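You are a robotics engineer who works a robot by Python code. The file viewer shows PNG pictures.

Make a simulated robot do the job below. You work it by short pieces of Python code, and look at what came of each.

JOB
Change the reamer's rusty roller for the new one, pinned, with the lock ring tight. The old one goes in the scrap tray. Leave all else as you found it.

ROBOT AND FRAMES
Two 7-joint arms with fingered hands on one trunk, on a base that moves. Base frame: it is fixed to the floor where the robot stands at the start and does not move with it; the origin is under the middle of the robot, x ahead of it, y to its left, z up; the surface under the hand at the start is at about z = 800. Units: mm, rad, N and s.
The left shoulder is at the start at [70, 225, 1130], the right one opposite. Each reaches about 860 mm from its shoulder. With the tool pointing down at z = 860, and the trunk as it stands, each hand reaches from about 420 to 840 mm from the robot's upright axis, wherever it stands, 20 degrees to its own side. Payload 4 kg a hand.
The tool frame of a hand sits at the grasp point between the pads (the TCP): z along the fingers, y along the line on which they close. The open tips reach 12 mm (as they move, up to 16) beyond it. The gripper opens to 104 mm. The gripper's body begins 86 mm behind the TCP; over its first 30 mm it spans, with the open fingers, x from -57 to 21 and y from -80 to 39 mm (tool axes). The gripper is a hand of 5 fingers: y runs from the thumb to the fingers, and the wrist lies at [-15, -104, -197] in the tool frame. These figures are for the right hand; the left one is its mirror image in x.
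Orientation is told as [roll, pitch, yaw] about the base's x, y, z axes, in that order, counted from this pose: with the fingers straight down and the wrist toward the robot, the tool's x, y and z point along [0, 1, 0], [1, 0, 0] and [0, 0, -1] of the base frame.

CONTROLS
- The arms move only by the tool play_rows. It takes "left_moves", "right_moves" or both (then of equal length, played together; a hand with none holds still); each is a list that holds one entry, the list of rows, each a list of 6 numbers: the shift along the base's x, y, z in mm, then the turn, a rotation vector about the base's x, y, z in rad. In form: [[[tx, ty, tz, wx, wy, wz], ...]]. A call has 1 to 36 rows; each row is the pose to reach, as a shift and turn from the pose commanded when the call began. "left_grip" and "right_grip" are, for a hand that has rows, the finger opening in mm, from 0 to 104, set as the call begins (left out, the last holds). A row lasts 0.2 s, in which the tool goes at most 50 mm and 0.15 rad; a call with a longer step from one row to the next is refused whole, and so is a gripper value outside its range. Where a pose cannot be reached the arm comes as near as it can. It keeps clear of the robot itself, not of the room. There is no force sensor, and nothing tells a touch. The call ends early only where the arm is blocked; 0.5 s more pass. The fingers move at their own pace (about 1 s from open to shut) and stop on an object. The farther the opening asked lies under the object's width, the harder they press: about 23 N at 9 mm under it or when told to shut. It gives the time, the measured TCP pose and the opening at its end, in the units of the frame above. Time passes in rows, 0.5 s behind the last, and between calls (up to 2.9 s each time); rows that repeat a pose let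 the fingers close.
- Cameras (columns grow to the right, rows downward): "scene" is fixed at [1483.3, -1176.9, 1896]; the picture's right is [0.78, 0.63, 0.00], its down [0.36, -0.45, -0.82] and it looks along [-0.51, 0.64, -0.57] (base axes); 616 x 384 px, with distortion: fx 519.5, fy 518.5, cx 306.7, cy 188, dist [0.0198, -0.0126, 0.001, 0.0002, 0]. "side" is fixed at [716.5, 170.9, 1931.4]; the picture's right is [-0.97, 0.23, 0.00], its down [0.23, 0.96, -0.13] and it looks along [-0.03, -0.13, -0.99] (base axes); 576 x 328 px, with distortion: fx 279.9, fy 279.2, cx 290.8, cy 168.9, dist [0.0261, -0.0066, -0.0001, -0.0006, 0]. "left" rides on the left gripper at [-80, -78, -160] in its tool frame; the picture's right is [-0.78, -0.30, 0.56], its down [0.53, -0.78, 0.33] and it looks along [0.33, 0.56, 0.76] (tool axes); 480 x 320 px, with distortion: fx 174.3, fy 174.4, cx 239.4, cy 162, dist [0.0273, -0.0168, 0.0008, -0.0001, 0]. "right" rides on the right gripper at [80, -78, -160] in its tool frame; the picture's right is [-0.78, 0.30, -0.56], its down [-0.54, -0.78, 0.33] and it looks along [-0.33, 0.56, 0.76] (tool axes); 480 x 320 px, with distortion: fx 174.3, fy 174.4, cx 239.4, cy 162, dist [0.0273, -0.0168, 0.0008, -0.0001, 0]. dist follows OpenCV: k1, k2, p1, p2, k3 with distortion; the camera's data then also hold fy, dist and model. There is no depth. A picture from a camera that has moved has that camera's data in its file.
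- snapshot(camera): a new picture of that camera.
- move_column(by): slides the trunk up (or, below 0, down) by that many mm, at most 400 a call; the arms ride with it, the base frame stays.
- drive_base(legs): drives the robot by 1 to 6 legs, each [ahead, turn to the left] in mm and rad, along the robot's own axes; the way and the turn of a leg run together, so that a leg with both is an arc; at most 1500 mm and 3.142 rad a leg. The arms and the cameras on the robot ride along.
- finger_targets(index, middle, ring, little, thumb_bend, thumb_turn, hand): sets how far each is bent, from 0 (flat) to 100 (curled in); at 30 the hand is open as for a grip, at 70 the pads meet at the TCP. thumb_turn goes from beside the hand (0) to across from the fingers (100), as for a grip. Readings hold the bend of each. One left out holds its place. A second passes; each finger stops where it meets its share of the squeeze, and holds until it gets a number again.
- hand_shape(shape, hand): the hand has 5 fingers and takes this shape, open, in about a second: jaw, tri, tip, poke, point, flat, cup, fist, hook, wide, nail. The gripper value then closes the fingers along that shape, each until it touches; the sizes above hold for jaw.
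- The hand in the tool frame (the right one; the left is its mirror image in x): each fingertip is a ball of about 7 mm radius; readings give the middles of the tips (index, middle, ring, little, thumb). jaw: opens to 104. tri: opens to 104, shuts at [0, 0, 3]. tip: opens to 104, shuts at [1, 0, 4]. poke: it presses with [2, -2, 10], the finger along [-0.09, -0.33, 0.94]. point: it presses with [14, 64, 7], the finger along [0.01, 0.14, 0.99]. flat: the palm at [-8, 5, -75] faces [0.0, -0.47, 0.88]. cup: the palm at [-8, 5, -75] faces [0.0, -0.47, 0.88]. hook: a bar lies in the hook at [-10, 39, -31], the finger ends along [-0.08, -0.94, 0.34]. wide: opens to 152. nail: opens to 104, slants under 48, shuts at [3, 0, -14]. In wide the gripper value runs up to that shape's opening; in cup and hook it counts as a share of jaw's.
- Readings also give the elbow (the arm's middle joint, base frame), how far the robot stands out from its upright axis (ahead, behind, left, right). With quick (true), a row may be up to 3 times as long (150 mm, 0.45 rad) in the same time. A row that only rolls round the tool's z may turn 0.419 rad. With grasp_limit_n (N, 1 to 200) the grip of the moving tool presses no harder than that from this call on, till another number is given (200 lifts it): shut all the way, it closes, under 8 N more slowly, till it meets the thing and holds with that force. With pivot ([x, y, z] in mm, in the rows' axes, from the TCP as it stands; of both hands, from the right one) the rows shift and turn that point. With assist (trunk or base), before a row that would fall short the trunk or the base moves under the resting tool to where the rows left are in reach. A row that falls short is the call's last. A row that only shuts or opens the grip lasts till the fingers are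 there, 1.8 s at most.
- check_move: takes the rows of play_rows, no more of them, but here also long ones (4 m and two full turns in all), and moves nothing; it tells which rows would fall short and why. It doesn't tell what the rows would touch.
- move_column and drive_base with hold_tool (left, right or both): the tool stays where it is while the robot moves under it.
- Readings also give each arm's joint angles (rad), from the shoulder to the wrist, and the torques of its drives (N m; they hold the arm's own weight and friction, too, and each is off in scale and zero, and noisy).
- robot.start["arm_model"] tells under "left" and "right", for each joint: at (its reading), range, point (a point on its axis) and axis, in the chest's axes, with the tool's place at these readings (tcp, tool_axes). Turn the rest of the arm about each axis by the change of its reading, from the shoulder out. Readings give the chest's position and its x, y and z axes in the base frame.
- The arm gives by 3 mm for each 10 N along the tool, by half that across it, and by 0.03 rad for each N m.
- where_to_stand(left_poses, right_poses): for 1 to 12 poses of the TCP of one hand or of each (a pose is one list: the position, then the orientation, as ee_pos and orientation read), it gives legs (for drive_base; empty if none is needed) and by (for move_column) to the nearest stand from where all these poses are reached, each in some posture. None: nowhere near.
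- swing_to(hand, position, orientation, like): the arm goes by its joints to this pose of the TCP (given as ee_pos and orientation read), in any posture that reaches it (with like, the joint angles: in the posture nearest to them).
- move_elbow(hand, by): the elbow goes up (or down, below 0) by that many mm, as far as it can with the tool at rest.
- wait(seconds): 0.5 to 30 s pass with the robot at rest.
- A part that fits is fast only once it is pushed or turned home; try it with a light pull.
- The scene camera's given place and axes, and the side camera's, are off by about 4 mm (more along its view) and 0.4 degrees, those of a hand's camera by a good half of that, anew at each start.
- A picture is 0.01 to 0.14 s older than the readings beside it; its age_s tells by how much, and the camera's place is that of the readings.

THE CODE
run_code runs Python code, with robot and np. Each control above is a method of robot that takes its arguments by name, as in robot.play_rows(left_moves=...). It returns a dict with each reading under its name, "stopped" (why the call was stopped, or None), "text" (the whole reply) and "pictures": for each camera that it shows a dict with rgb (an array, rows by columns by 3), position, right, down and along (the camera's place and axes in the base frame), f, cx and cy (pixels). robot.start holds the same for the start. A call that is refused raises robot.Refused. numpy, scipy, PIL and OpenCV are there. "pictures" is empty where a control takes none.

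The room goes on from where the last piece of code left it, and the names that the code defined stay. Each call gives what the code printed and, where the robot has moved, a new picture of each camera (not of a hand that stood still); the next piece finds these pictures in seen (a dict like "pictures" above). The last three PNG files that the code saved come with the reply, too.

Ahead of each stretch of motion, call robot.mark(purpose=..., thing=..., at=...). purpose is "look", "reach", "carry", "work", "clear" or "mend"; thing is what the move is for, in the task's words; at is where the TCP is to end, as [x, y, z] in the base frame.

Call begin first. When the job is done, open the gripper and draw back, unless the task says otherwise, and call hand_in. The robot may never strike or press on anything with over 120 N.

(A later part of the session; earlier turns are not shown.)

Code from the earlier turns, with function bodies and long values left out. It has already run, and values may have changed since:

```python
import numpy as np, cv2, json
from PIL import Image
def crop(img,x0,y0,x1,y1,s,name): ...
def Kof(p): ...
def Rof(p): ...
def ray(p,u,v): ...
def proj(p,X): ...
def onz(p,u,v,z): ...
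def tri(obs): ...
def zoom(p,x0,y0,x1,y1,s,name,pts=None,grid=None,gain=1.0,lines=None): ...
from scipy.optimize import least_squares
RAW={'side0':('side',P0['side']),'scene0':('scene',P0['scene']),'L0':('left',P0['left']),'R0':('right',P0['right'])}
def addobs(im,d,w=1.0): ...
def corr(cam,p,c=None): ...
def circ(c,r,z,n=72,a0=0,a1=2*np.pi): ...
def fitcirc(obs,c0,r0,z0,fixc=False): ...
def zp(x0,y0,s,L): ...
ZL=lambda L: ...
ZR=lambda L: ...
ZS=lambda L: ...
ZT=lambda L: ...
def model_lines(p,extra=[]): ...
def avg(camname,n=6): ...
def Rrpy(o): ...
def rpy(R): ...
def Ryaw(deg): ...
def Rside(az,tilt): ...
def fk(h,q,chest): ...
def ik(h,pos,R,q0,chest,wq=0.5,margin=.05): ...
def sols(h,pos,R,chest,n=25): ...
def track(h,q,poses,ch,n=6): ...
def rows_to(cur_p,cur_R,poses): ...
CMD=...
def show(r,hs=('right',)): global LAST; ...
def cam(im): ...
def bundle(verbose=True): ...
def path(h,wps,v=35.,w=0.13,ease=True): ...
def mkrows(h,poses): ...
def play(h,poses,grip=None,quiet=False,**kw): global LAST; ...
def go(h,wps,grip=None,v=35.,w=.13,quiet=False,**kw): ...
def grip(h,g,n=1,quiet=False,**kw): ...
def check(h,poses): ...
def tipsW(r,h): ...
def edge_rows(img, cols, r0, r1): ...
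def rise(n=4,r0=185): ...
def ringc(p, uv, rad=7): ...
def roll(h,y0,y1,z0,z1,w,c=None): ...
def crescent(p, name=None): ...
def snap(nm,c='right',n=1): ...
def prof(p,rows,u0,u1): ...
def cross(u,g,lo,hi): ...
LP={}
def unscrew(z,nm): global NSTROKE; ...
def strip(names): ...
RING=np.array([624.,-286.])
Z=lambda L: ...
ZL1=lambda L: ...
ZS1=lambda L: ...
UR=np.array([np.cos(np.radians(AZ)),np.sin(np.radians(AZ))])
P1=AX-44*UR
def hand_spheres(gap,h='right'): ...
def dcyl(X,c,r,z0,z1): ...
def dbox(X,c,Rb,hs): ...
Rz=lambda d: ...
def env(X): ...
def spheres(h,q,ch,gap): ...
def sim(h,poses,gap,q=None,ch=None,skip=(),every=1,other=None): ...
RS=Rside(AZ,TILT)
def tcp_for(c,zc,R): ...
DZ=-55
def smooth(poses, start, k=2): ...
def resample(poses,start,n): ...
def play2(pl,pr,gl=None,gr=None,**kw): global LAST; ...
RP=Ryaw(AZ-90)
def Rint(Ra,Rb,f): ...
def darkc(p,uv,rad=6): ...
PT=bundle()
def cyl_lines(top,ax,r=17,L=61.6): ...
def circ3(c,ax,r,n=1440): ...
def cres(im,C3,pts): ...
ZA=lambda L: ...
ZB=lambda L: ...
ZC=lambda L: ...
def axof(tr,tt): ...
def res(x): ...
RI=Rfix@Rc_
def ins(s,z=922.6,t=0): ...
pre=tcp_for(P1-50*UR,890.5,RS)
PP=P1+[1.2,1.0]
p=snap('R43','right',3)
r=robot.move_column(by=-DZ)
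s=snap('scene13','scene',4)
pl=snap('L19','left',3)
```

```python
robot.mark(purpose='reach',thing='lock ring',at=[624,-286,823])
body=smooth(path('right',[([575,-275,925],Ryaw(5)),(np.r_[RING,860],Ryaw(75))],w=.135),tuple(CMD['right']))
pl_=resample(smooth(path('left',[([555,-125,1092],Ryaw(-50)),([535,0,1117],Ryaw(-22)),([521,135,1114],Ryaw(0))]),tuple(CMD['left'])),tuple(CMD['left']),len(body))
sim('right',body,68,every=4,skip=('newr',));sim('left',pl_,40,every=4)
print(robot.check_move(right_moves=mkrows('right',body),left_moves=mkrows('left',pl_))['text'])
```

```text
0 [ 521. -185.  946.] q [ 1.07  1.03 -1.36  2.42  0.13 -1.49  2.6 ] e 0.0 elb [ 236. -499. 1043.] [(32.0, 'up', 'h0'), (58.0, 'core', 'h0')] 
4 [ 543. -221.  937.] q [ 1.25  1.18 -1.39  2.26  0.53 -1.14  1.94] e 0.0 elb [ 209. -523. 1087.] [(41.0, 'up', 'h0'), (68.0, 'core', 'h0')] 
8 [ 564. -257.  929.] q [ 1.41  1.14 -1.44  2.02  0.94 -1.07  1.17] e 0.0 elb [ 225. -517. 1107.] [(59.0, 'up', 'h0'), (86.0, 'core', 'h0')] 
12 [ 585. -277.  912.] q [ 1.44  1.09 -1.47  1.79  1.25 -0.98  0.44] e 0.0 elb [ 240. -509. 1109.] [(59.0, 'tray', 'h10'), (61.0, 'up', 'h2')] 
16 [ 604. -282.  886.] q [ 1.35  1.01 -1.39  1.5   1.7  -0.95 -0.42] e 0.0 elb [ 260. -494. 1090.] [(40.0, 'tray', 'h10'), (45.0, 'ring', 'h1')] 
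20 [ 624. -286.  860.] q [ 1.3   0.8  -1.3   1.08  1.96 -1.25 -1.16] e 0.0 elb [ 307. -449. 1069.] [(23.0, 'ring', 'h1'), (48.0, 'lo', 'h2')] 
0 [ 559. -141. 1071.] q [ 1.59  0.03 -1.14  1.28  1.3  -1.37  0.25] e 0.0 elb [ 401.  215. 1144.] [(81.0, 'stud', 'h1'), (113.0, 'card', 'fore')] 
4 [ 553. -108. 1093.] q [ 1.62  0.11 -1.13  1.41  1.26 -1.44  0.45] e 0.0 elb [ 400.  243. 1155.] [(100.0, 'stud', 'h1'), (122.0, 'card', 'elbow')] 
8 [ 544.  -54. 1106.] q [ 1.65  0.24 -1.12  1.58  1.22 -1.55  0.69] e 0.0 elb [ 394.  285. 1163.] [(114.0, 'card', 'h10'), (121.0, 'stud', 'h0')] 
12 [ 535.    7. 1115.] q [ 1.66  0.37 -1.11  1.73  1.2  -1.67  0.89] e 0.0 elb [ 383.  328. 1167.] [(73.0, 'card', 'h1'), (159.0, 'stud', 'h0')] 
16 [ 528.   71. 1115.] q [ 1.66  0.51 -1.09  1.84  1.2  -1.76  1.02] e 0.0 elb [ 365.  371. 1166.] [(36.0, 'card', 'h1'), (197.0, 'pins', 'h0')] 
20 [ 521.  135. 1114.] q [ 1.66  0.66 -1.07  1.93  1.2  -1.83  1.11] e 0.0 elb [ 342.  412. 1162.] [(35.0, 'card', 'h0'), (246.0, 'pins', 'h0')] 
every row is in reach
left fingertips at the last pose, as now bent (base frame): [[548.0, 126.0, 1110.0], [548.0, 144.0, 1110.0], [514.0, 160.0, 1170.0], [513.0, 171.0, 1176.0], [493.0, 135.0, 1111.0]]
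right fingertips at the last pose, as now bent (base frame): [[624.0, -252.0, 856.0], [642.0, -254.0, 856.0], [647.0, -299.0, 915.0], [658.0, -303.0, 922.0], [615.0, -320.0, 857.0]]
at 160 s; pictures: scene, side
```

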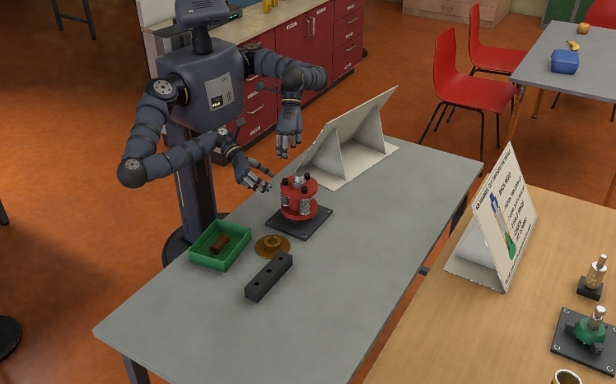

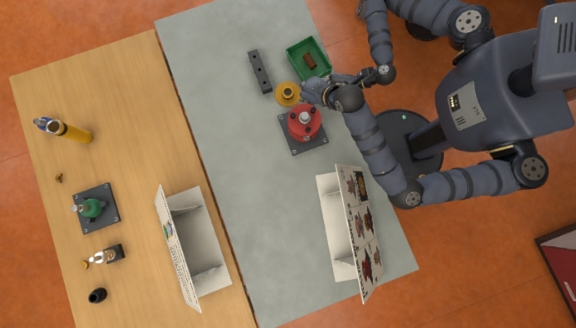

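```python
body2=body+[(np.r_[RING,z],Ryaw(75)) for z in (846,834,826,822.5)]
pl_=resample(pl_,tuple(CMD['left']),len(body2))
r=play2(pl_,body2,gr=70)
p0=snap('R44','right',2)
r=grip('right',0,grasp_limit_n=200)
p=snap('R45','right',2)
Image.fromarray(np.hstack([zoom(q,170,140,280,260,5,None,gain=1.5,grid=10) for q in (cam('R21'),p0,p)])).save('a.png')
```

```text
t 165.7 stopped None chest [0.5, 1.4, 1129.5]
left pos [520.9, 135.5, 1113.2] ori [-0.1 -0.3  0.3] gap 39.7 tri bend [54.0, 54.0, 95.0, 96.0, 55.0, 100.0]
  err [-0.1  0.5 -0.8] [-0.1 -0.3  0.3] tips [[-10.1, 27.2, 3.4], [9.1, 26.5, 4.9], [24.5, -7.1, -56.8], [36.2, -8.5, -62.1], [0.4, -28.0, 3.6]]
  q [1.698, 0.674, -1.131, 1.932, 1.22, -1.792, 1.133] tau [16.69, -1.16, 7.05, -0.56, -0.56, 0.24, 0.17] elbow [335.0, 416.4, 1171.6]
right pos [624.8, -283.6, 822.3] ori [ 0.1 -0.2 75.1] gap 69.6 tri bend [43.0, 43.0, 95.0, 97.0, 43.0, 99.0]
  err [ 0.8  2.4 -0.2] [ 0.2 -0.   0.1] tips [[9.3, 41.5, 4.5], [-8.5, 41.7, 3.9], [-24.8, -8.2, -55.6], [-37.1, -7.3, -61.9], [-0.3, -42.9, 2.6]]
  q [1.271, 0.782, -1.372, 1.03, 2.011, -1.176, -1.236] tau [16.9, 3.46, 6.96, 1.19, 0.67, 0.29, 0.08] elbow [307.7, -441.2, 1060.6]
t 167.6 stopped None chest [0.5, 1.2, 1129.5]
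right pos [624.6, -283.9, 822.4] ori [ 0.1 -0.2 75. ] gap 39.0 tri bend [55.0, 56.0, 98.0, 99.0, 55.0, 100.0]
  err [ 0.6  2.1 -0.1] [ 0.2 -0.   0. ] tips [[8.6, 26.1, 3.7], [-9.1, 26.2, 4.0], [-25.0, -6.7, -60.3], [-35.8, -7.2, -66.4], [0.1, -31.3, 2.8]]
  q [1.271, 0.784, -1.372, 1.031, 2.009, -1.175, -1.232] tau [17.29, 3.11, 6.32, 1.0, 0.57, 0.38, 0.02] elbow [307.7, -441.2, 1060.6]
at 168 s; pictures: scene, right, left, side, a.png
```

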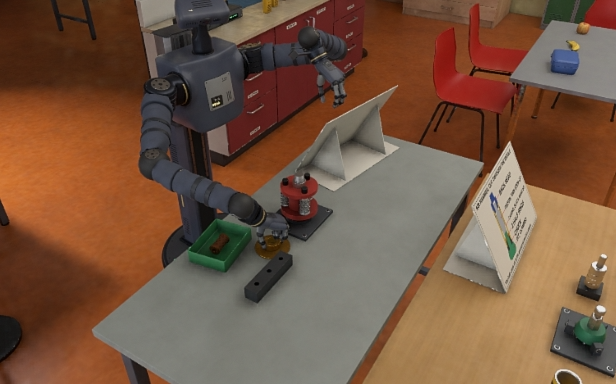

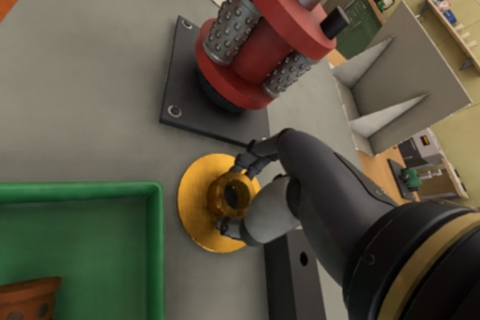

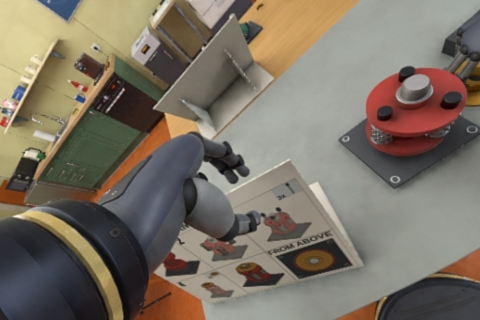

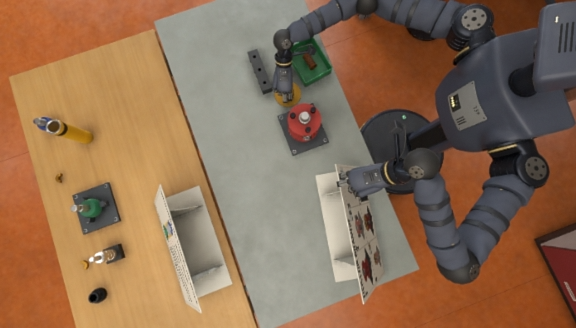

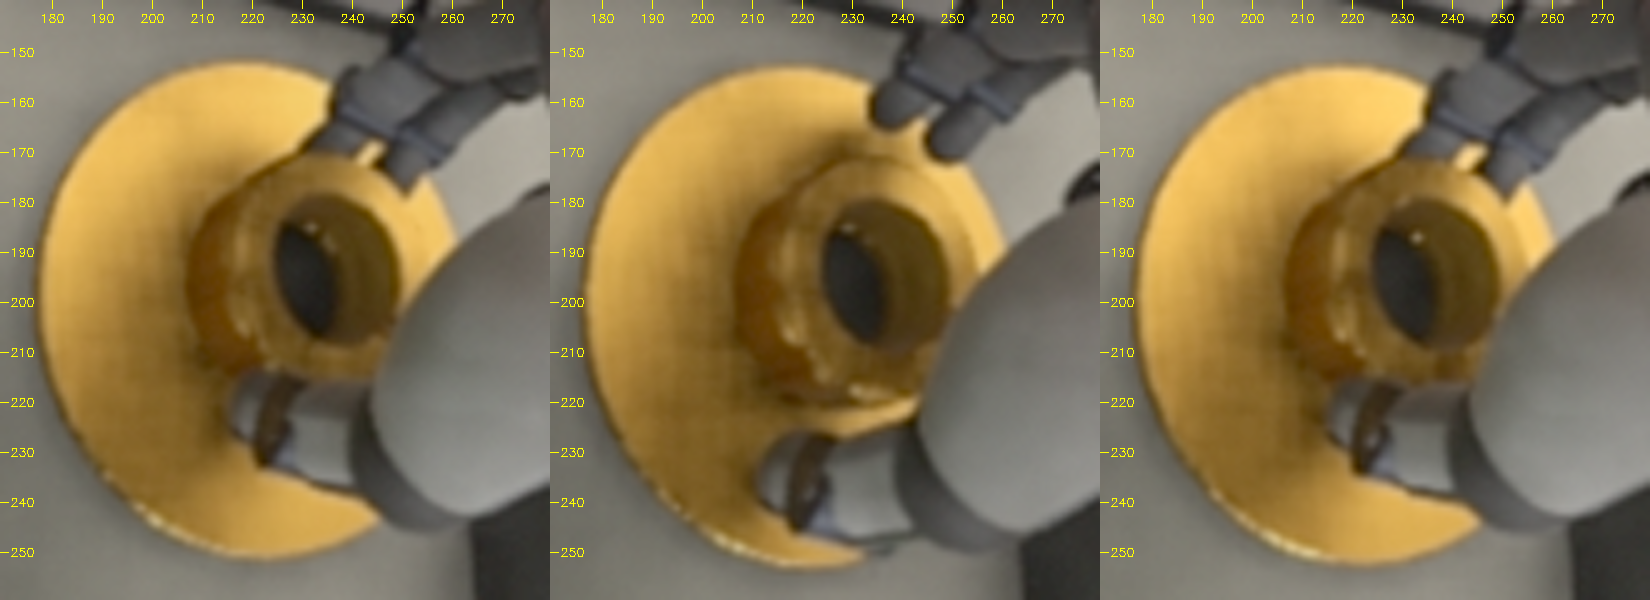

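```python
robot.mark(purpose='carry',thing='lock ring',at=[597.6,-123.3,991])
AX=np.array([597.6,-123.3])
ps_=path('right',[(np.r_[RING,850],Ryaw(75),14),(np.r_[RING,950],Ryaw(75)),([620,-262,1010],Ryaw(85)),([606,-175,1036],Ryaw(104)),(np.r_[AX,1030],Ryaw(119),26),(np.r_[AX,1014],Ryaw(119),8)])
check('right',ps_)
r=play('right',ps_);r_ring=r
p=snap('R46','right',3);pl=snap('L20','left',3);s=snap('scene14','scene',4)
zoom(p,130,140,280,270,7,'a.png',gain=1.6,grid=10)
zoom(pl,350,15,480,150,7,'b.png',gain=1.3,grid=10)
zoom(s,270,145,330,205,15,'c.png',gain=1.4,grid=10)
```

```text
every row is in reach
right fingertips at the last pose, as now bent (base frame): [[577.0, -105.0, 1010.0], [593.0, -96.0, 1010.0], [623.0, -117.0, 1074.0], [633.0, -112.0, 1080.0], [613.0, -150.0, 1011.0]]
t 171.8 stopped None chest [-0.0, -1.3, 1128.4]
right pos [598.2, -125.0, 1014.3] ori [  0.1  -0.1 119. ] gap 36.3 tri bend [56.0, 56.0, 100.0, 100.0, 55.0, 100.0]
  err [ 0.6 -1.7  0.3] [-0.   0.1  0. ] tips [[8.9, 25.4, 3.4], [-9.1, 26.2, 4.0], [-25.2, -5.3, -66.2], [-36.6, -4.6, -70.1], [0.1, -32.0, 3.6]]
  q [1.604, 0.379, -1.311, 0.873, 2.075, -1.77, -1.452] tau [23.5, -0.25, 7.46, 0.76, 1.44, 0.07, -0.04] elbow [380.9, -330.2, 1145.5]
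at 172 s; pictures: scene, right, side, a.png, b.png, c.png
```

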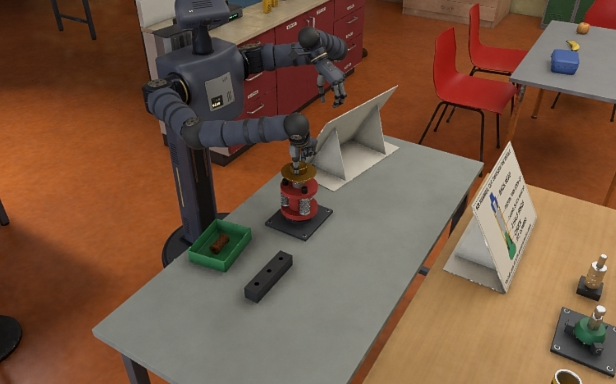

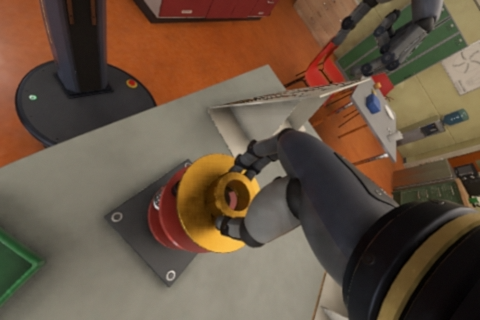

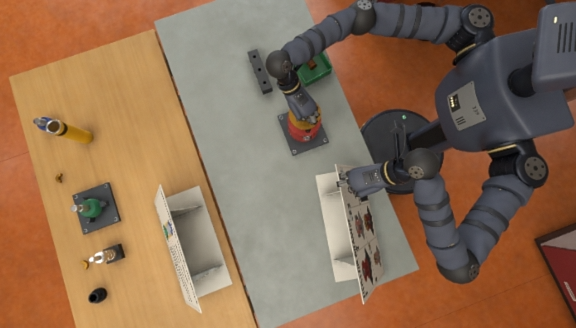

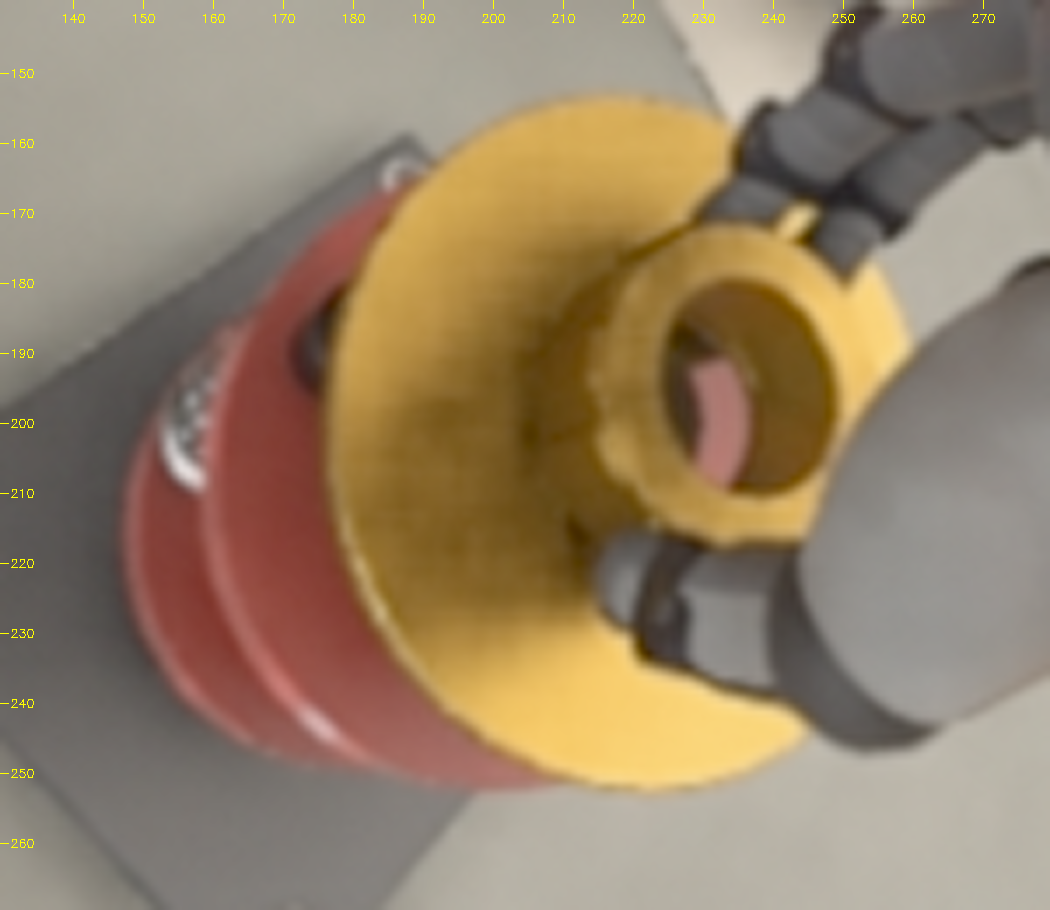

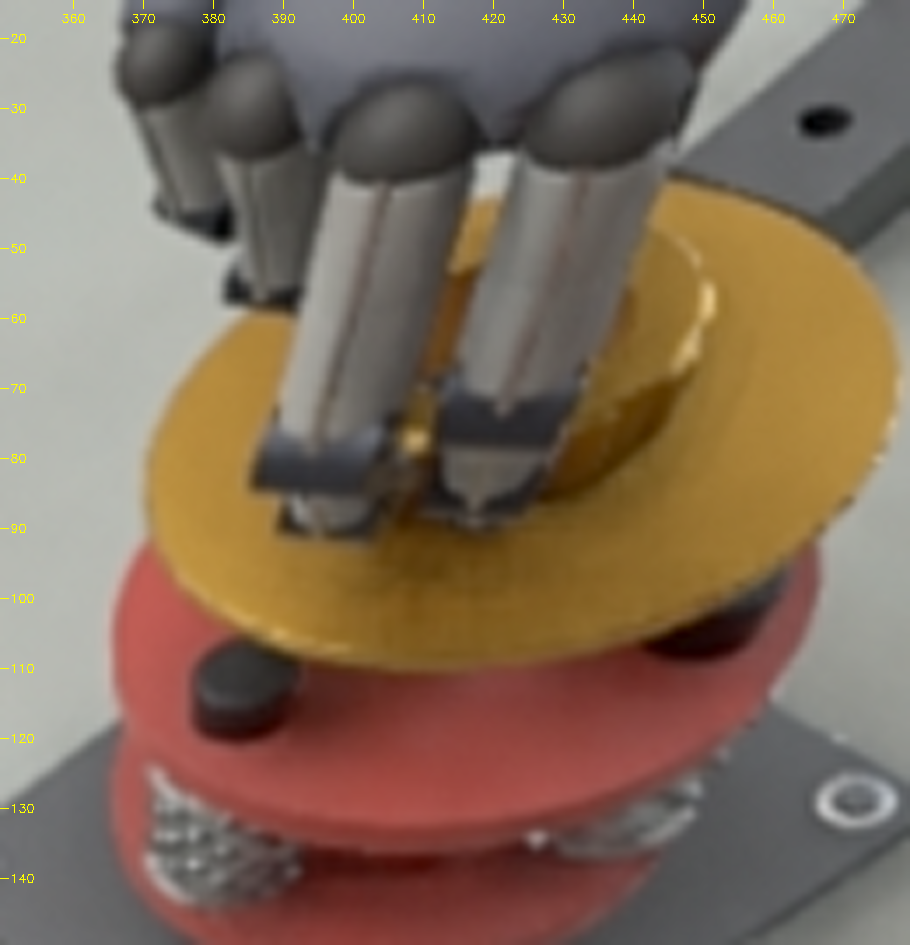

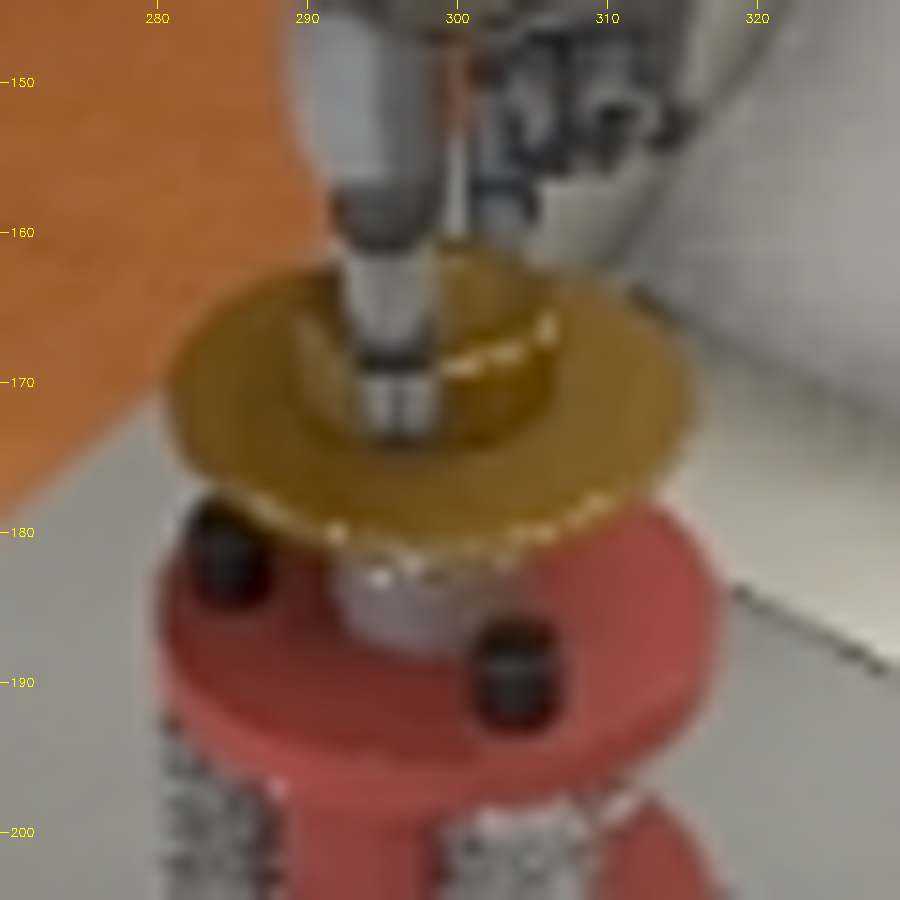

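```python
for im,ks in (('R46','AD'),('L20','BCD')):
    q=cam(im)
    for k in ks:
        uv=proj(q,PT[k])[0];c_=ringc(q,uv,8 if im=='R46' or k!='B' else 6);print(im,k,uv.round(1),np.round(c_,1));addobs(im,{k:c_})
addobs('L20',dict(h3=zp(350,15,7,[(825,121)])[0]))
PT=bundle(False);print(PT['stud'].round(1))
ZA=lambda L:zp(130,140,7,L);ZB=lambda L:zp(350,15,7,L);ZC=lambda L:zp(270,145,15,L)
obs={'R46':ZA([(620,95),(480,135),(370,260),(328,420),(380,610),(500,745),(650,788),(780,755),(895,300)]),
     'L20':ZB([(680,181),(830,235),(899,375),(850,490),(700,608),(560,657),(430,667),(270,632),(148,490),(200,365)]),
     'scene14':ZC([(165,395),(695,405),(430,552),(250,495),(600,497),(250,292),(600,285)])}
def res(x):
    r=[]
    for im,pts in obs.items(): r+=list(np.array(cres(im,circ3(x[:3],np.array([x[4],x[5],1.]),x[3]),pts))*(.7 if im.startswith('scene') else 1))
    return np.array(r)
s_=least_squares(res,[598,-124,995,56,0.001,0.001],diff_step=1e-4,x_scale=[1,1,1,1,.01,.01]);print(s_.x.round(3),s_.fun.round(1))
RF=s_.x.copy()
print('bore',fitcirc({'R46':ZA([(735,279),(838,400),(760,495),(662,375),(810,320),(690,465)])},RF[:2],16.4,RF[2]+24,True))
# same fit on the seated ring at the start, as a check of the method
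obs0={'L0':ZL([(700,130),(988,300),(300,400),(400,232),(900,175),(580,577),(850,498)]),'R0':ZR([(530,70),(268,250),(868,310),(600,505),(750,140),(400,457)]),'scene0':ZS([(320,240),(742,240),(530,358),(400,130)])}
print(fitcirc(obs0,AX,56,962))
```

```text
R46 A [170.4 275.1] [170.4 275.1]
R46 D [116.5 216.4] [116.3 216.7]
L20 B [345.6 138.7] [345.6 138.6]
L20 C [394.8 179.5] [394.8 179. ]
L20 D [472.2 129.4] [471.8 129. ]
[ 597.6 -123.3  980.8]
[ 598.184 -125.221  994.105   55.498   -0.005    0.023] [ 0.6 -0.1 -0.4  0.6 -0.   0.3 -0.2  0.1  0.5  0.1  0.6 -0.4 -1.3 -0.   0.9  0.6 -0.4 -0.4 -0.7  0.   0.1  0.9  0.  -0.1 -0.1  0.1]
bore (array([ 598.2, -125.2,   16.2, 1017.7]), array([-0. ,  0.1,  0.2, -0.6, -0.2,  0.5,  0. ,  0. ]))
(array([ 598. , -123.4,   56.1,  961.3]), array([-0.1,  0.2, -0.5, -0.1, -0. ,  0.8, -0.5,  0.6, -0.4,  0.1, -0.3, -0.1,  0.2, -0.2,  0.3,  0.5,  0.9]))
at 172 s; pictures: none, as the robot has not moved
```

```python
AX=np.array([597.7,-123.35])
d_t=Ryaw(119).T@np.array([0.5,-1.85,0])
def ringpose(y,z): R=Ryaw(y);return (np.r_[AX,z]-R@d_t,R)
for z,v in ((1000,5),(991.5,3)):
    r=go('right',[ringpose(119,z)+(v,)],quiet=True)
    e=np.array(r['right_ee_pos'])-CMD['right'][0];print(z,r['right_ee_pos'],e.round(1),r['right_joint torques'][:4])
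    if e[2]>2.2 or r['stopped']:break
p=snap('T0','right',2);LP['T0']=corr('left',avg('left',2))
strip(['R13','R14','U9','T0'])
s=snap('scene15','scene',4);zoom(s,265,130,335,230,8,'b.png',gain=1.5)
```

```text
1000 [598.1, -121.6, 999.5] [ 0.9 -0.1 -0.5] [23.4, -0.17, 8.08, 0.92]
991.5 [598.0, -121.4, 992.8] [0.8 0.1 1.3] [20.47, -1.05, 7.29, 1.28]
at 174 s; pictures: scene, right, side, a.png, b.png
```

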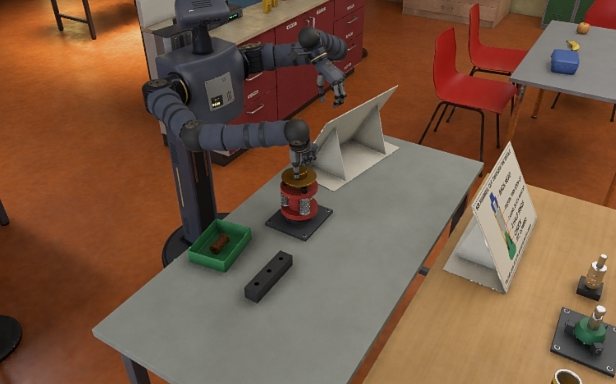

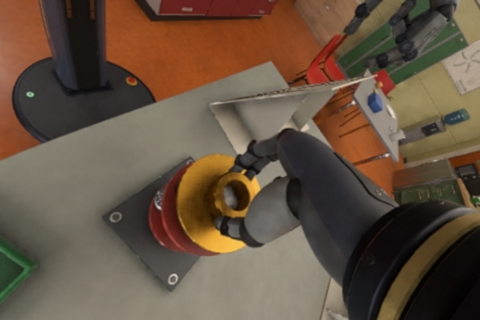

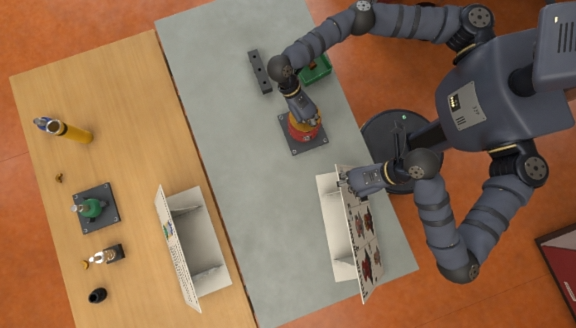

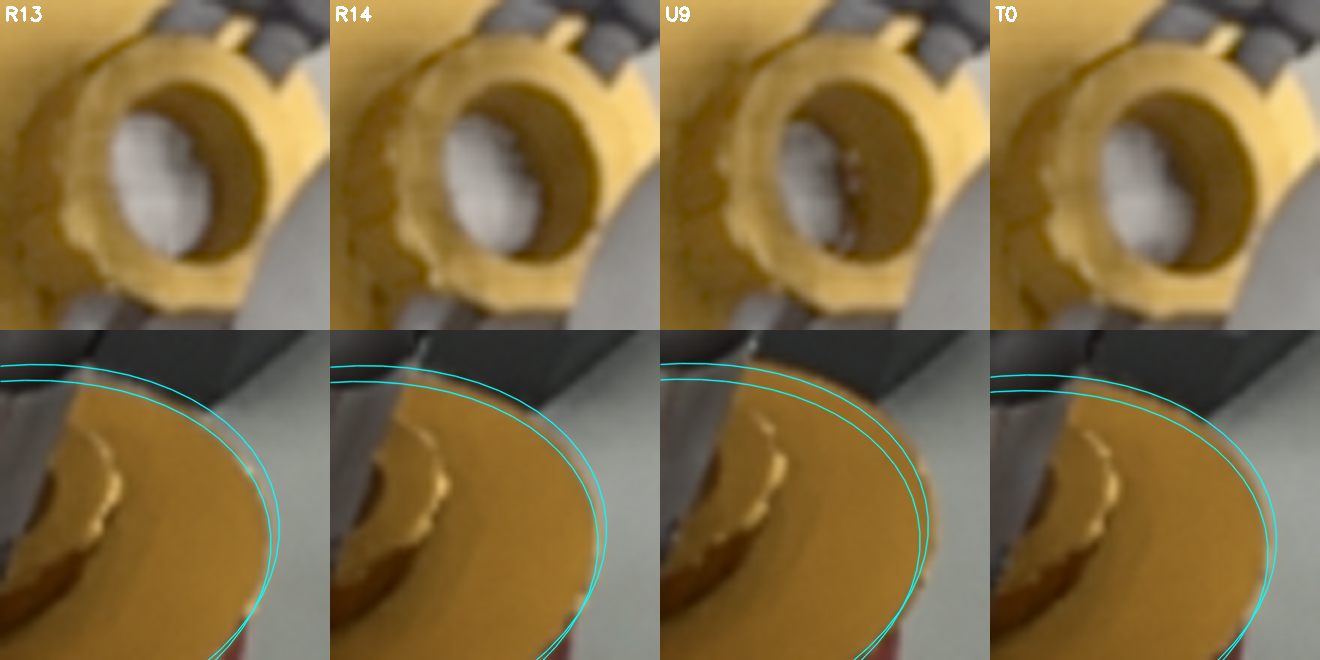

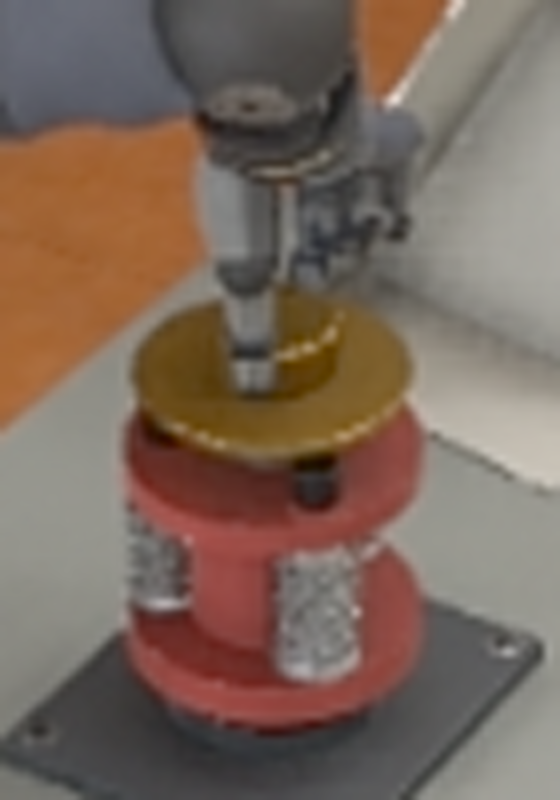

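```python
robot.mark(purpose='work',thing='lock ring',at=[597.7,-123.4,979])
n=22
r=play('right',[ringpose(119-179*i/n,990.8-1.8*i/n) for i in range(1,n+1)])
p=snap('T1','right',2);s=rise(r0=181)
r=play('right',[ringpose(-60,993),ringpose(-60,996)])
p=snap('T1b','right',2);s=rise(r0=181)
t=[]
for im in ('R13a','R14a','T1','T1b'):
    c=zoom(RAW[im][1],205,165,260,220,6,None,gain=1.8);cv2.putText(c,im,(5,20),0,.6,(255,255,255),2);t.append(c)
Image.fromarray(np.hstack(t)).save('a.png')
```

```text
t 178.6 stopped None chest [0.8, -0.1, 1127.0]
right pos [598.7, -125.1, 992.1] ori [  0.2  -0.3 -59.9] gap 36.1 tri bend [56.0, 56.0, 100.0, 100.0, 55.0, 100.0]
  err [0.5 0.1 3.1] [-0.1 -0.3  0.1] tips [[10.5, 25.2, 4.7], [-9.1, 26.2, 4.0], [-25.2, -5.3, -66.2], [-36.6, -4.6, -70.1], [0.9, -31.7, 2.7]]
  q [1.85, 0.323, -1.78, 1.477, 1.295, -1.834, 2.114] tau [15.87, 0.7, 6.03, -1.5, 0.19, -0.79, -0.1] elbow [377.5, -310.8, 1208.2]
rise 8.38 [9.7 9.  7.9 7.6 7.3 8.  8.7 8.8]
t 179.4 stopped None chest [1.7, 1.4, 1128.1]
right pos [599.2, -125.0, 993.3] ori [ -0.2  -0.1 -60.4] gap 36.0 tri bend [56.0, 56.0, 100.0, 100.0, 55.0, 100.0]
  err [ 1.   0.2 -2.7] [-0.2  0.1 -0.4] tips [[10.5, 25.2, 4.7], [-9.1, 26.2, 4.0], [-25.2, -5.3, -66.2], [-36.6, -4.6, -70.1], [1.5, -31.6, 3.6]]
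  q [1.897, 0.309, -1.848, 1.47, 1.356, -1.794, 2.124] tau [21.95, 1.0, 8.23, -1.92, -0.91, -1.37, -0.03] elbow [372.9, -304.7, 1223.5]
rise 8.49 [9.9 9.3 7.8 7.5 7.5 8.  8.8 9. ]
at 179 s; pictures: scene, right, side, a.png
```

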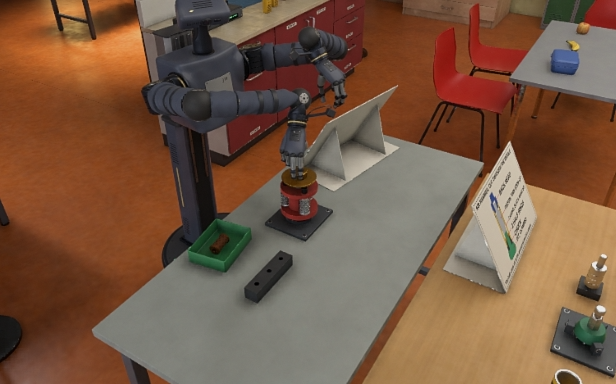

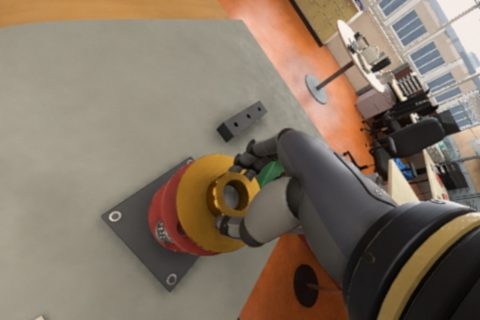

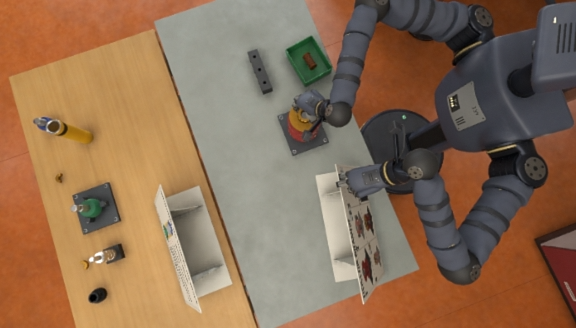

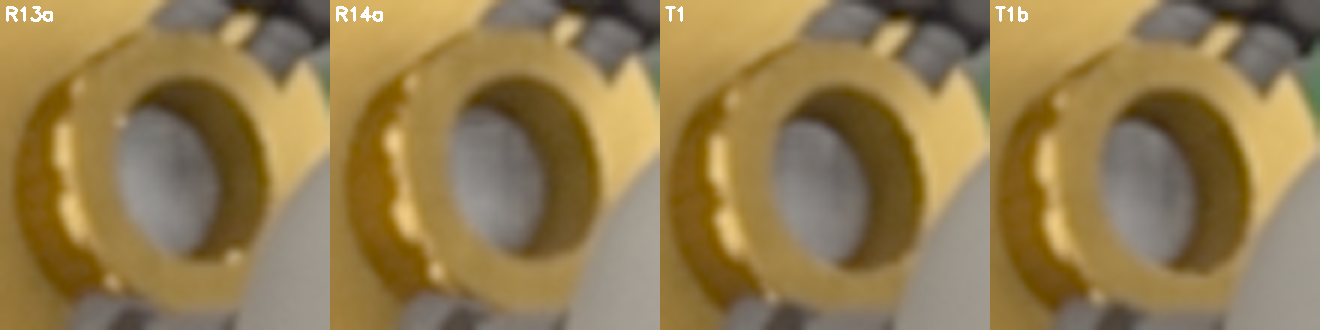

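```python
NT=1
def screw(z,w=.2):
    global NT
    y0=float(np.degrees(rpy(CMD['right'][1])[2]))
    play('right',[(np.r_[AX,z],Ryaw(y0))]*2+roll('right',y0,119,z,z,.3),grip=68,quiet=True)
    r0=grip('right',0,quiet=True)
    NT+=1;snap('T%da'%NT);LP['T%da'%NT]=corr('left',avg('left',2))
    r=play('right',[(np.r_[AX,z-1.3],Ryaw(112))]+roll('right',112,-60,z-1.3,z-1.3,w),quiet=True)
    snap('T%d'%NT)
    e=np.array(r['right_ee_pos'])-CMD['right'][0];tw=np.degrees(r['right_orientation'][2])+60
    print(NT,'z',r0['right_ee_pos'][2],r['right_ee_pos'][2],'err',e.round(1),'twist',round(tw,1),'gap',r['right_finger_gap'],'tips x',[t[0] for t in r['right_fingertips']],'tau',r['right_joint torques'][4:],r['stopped'])
    return tw>.8 or r['stopped'] is not None
z=989.8
for i in range(4):
    if screw(z):break
    z-=1.35
rise(r0=183)
def strip2(names):
    t=[]
    for im in names:
        c=zoom(RAW[im][1],205,165,260,220,5,None,gain=1.8);cv2.putText(c,im,(5,20),0,.6,(255,255,255),2);t.append(c)
    return np.hstack(t)
Image.fromarray(np.vstack([strip2(['R13a','R11a','R10a','R8a','R6a']),strip2((['T%d'%k for k in range(2,NT+1)]+['R2']*5)[:5])])).save('a.png')
```

```text
2 z 990.6 987.7 err [ 2.1  0.2 -0.8] twist 0.0 gap 38.0 tips x [8.7, -9.8, -24.8, -36.5, 0.2] tau [-0.2, -0.2, 0.04] None
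3 z 988.4 986.7 err [ 1.6 -0.5 -0.4] twist -0.4 gap 37.7 tips x [7.9, -9.7, -25.5, -36.6, 0.9] tau [-0.05, -0.15, -0.02] None
4 z 986.7 984.2 err [ 2.1 -0.6 -1.6] twist -0.4 gap 38.0 tips x [8.8, -9.3, -24.9, -37.3, -0.5] tau [-0.03, -0.28, -0.05] None
5 z 984.9 983.8 err [ 0.5 -1.2 -0.6] twist -0.2 gap 38.2 tips x [8.7, -8.4, -25.4, -36.8, 1.1] tau [-0.41, 0.11, 0.02] None
rise 3.54 [3.2 3.1 3.  3.8 3.6 3.6 3.7 4.3]
at 218 s; pictures: scene, right, side, a.png
```

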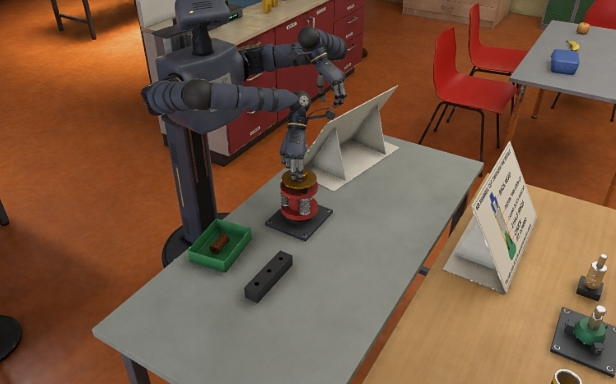

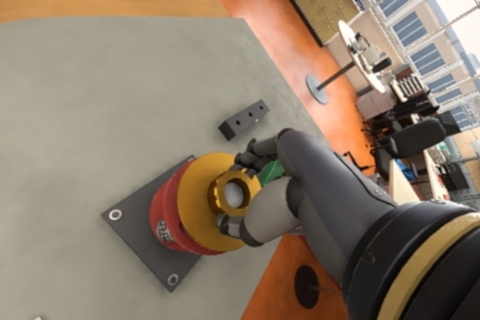

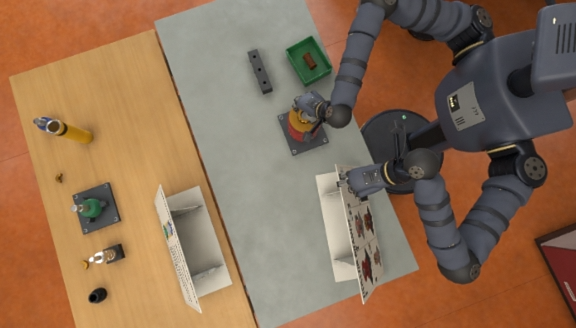

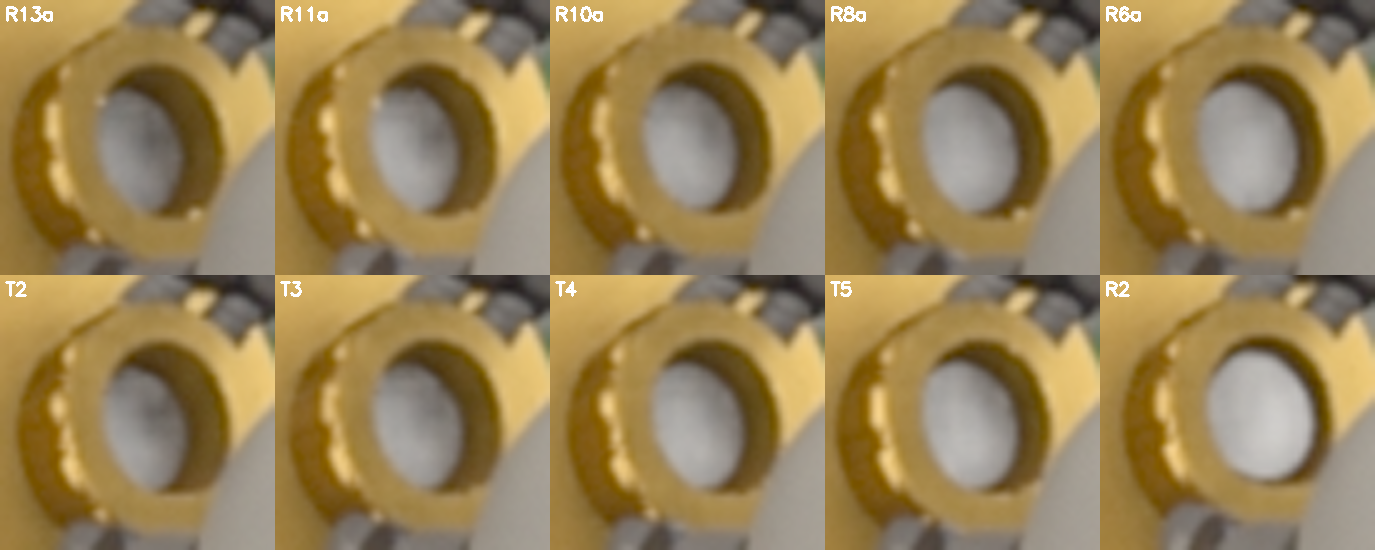

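```python
z=984.0
for i in range(2):
    if screw(z):break
    z-=1.5
rise(r0=184)
Image.fromarray(strip2(['R6a']+['T%d'%k for k in range(5,NT+1)]+['R2'])).save('a.png')
for im in ['R6a']+['T%d'%k for k in range(5,NT+1)]+['R2']:print(im,crescent(RAW[im][1]))
```

```text
6 z 981.9 983.6 err [ 1.2 -0.4  0.9] twist -0.2 gap 36.7 tips x [9.6, -8.7, -25.4, -37.5, 0.5] tau [-0.03, -0.7, -0.01] None
7 z 982.9 981.1 err [ 0.1  0.4 -0.1] twist -0.1 gap 38.1 tips x [9.6, -8.4, -24.7, -37.1, 1.6] tau [0.16, -0.72, -0.06] None
rise 0.72 [-0.1 -0.3 -0.4  0.5  1.3  1.6  1.7  1.4]
R6a (array([242.96, 249.88]), np.float64(6.92))
T5 (array([241.31, 249.98]), np.float64(8.67))
T6 (array([243.04, 250.23]), np.float64(7.19))
T7 (array([244.96, 250.27]), np.float64(5.31))
R2 (array([247.29, 251.48]), np.float64(4.19))
at 237 s; pictures: scene, side, a.png
```

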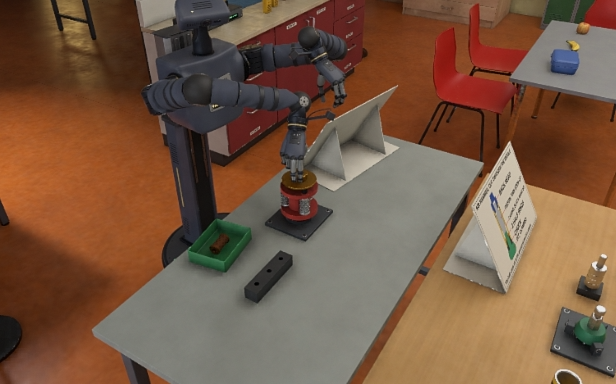

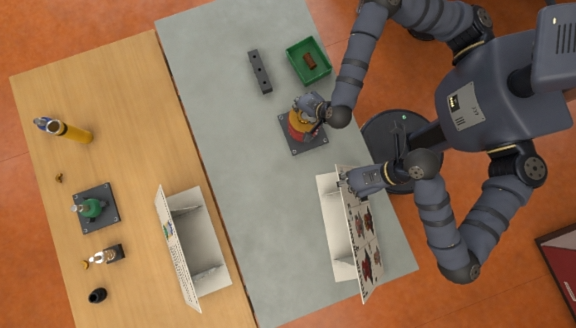

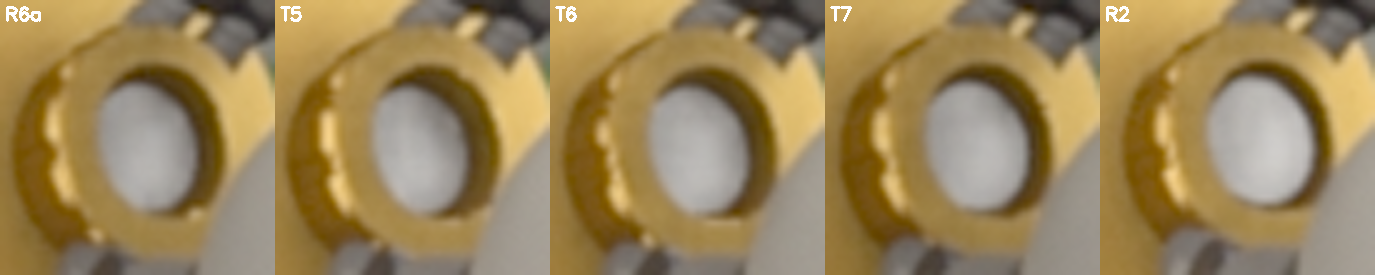

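```python
z=980.5
play('right',[(np.r_[AX,z],Ryaw(-60))]*2+roll('right',-60,119,z,z,.3),grip=68,quiet=True)
r0=grip('right',0,quiet=True);snap('T8a')
def step(y1,z1,nm,w=.14):
    y0=float(np.degrees(rpy(CMD['right'][1])[2]))
    r=play('right',roll('right',y0,y1,CMD['right'][0][2],z1,w),quiet=True);p=snap(nm)
    e=np.array(r['right_ee_pos'])-CMD['right'][0];tw=np.degrees(r['right_orientation'][2])-y1
    print(y1,'err',e.round(1),'twist',round(tw,1),'gap',r['right_finger_gap'],'tips',[r['right_fingertips'][i] for i in (0,1,4)],'tau',r['right_joint torques'][4:],crescent(p),r['stopped'])
    return tw
names=[]
for y1,z1 in ((10,979.6),(-25,979.3),(-60,979.0)):
    nm='T8_%d'%y1;names.append(nm)
    if step(y1,z1,nm)>.8:break
rise(r0=185)
Image.fromarray(strip2(['T8a']+names+['R2'])).save('a.png')
```

```text
10 err [ 0.7 -0.9  1. ] twist -0.0 gap 37.5 tips [[9.7, 27.2, 4.8], [-8.7, 27.4, 4.1], [1.8, -30.2, 2.9]] tau [-0.2, -0.19, -0.01] (array([245.4 , 250.67]), np.float64(5.27)) None
-25 err [ 0.8 -0.5  1.1] twist -0.2 gap 38.0 tips [[9.7, 27.2, 4.8], [-9.6, 27.8, 3.6], [0.4, -29.9, 2.9]] tau [0.05, -0.57, -0.07] (array([246.25, 250.85]), np.float64(4.6)) None
-60 err [1.8 1.4 0. ] twist 0.1 gap 37.6 tips [[8.6, 26.2, 3.7], [-8.5, 27.8, 3.8], [-2.2, -29.7, 2.9]] tau [0.5, -1.42, -0.03] (array([247.25, 251.54]), np.float64(4.29)) None
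rise -0.86 [-0.8 -1.  -1.1 -0.9 -1.1 -1.2 -0.7 -0.2]
at 248 s; pictures: scene, side, a.png
```

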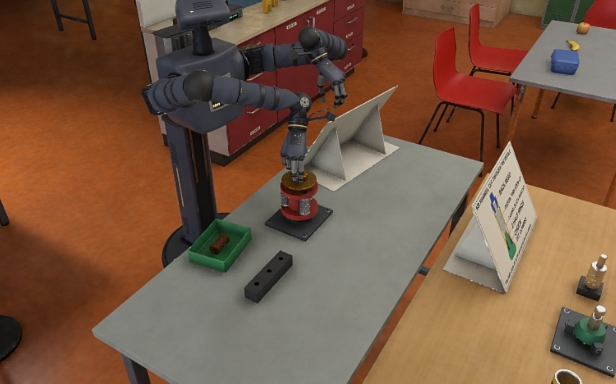

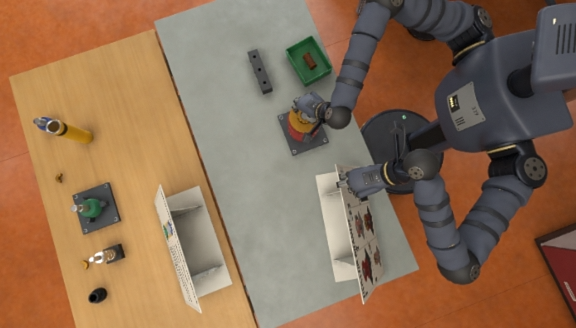

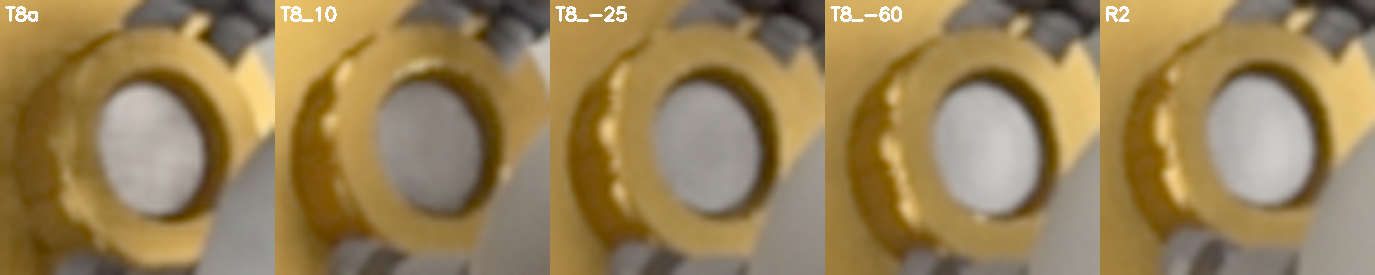

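```python
z=979.5
play('right',[(np.r_[AX,z],Ryaw(-60))]*2+roll('right',-60,30,z,z,.3),grip=68,quiet=True)
r0=grip('right',0,quiet=False);snap('T9a',n=2);LP['T9a']=corr('left',avg('left',3))
names=[]
for y1 in (15,0):
    nm='T9_%d'%y1;names.append(nm)
    step(y1,z-.3,nm,w=.07);LP[nm]=corr('left',avg('left',3))
t=[zoom(RAW[im][1],200,160,265,235,7,None,gain=1.5) for im in ['T9a']+names]
t2=[zoom(LP[im],385,55,450,115,7,None,gain=1.2) for im in ['T9a']+names]
Image.fromarray(np.vstack([np.hstack(t),np.hstack(t2)])).save('a.png')
```

```text
t 253.3 stopped None chest [-0.2, -0.2, 1125.1]
right pos [598.2, -123.3, 978.7] ori [ 0.1  0.2 30. ] gap 43.2 tri bend [53.0, 53.0, 96.0, 97.0, 53.0, 100.0]
  err [ 0.5  0.  -0.8] [-0.   0.2  0. ] tips [[8.7, 27.9, 3.9], [-8.7, 29.3, 4.1], [-24.6, -7.7, -57.8], [-35.7, -8.3, -62.2], [0.7, -30.1, 4.1]]
  q [2.032, 0.677, -2.047, 1.716, 1.567, -0.778, 0.565] tau [15.44, -1.24, 7.35, -1.89, -0.1, 0.57, 0.0] elbow [313.9, -419.9, 1235.0]
15 err [-0.2  2.8 -0.5] twist 0.4 gap 37.6 tips [[10.8, 26.8, 4.4], [-8.7, 29.3, 4.1], [-4.2, -28.0, 3.4]] tau [-0.34, -0.38, 0.1] (array([247.65, 252.46]), np.float64(4.81)) None
0 err [ 1.2 -0.8 -1.7] twist 0.9 gap 37.7 tips [[8.9, 26.4, 3.9], [-9.0, 26.7, 4.0], [-4.9, -29.0, 3.2]] tau [0.06, 0.31, 0.47] (array([245.88, 250.33]), np.float64(4.46)) None
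at 256 s; pictures: scene, right, side, a.png
```

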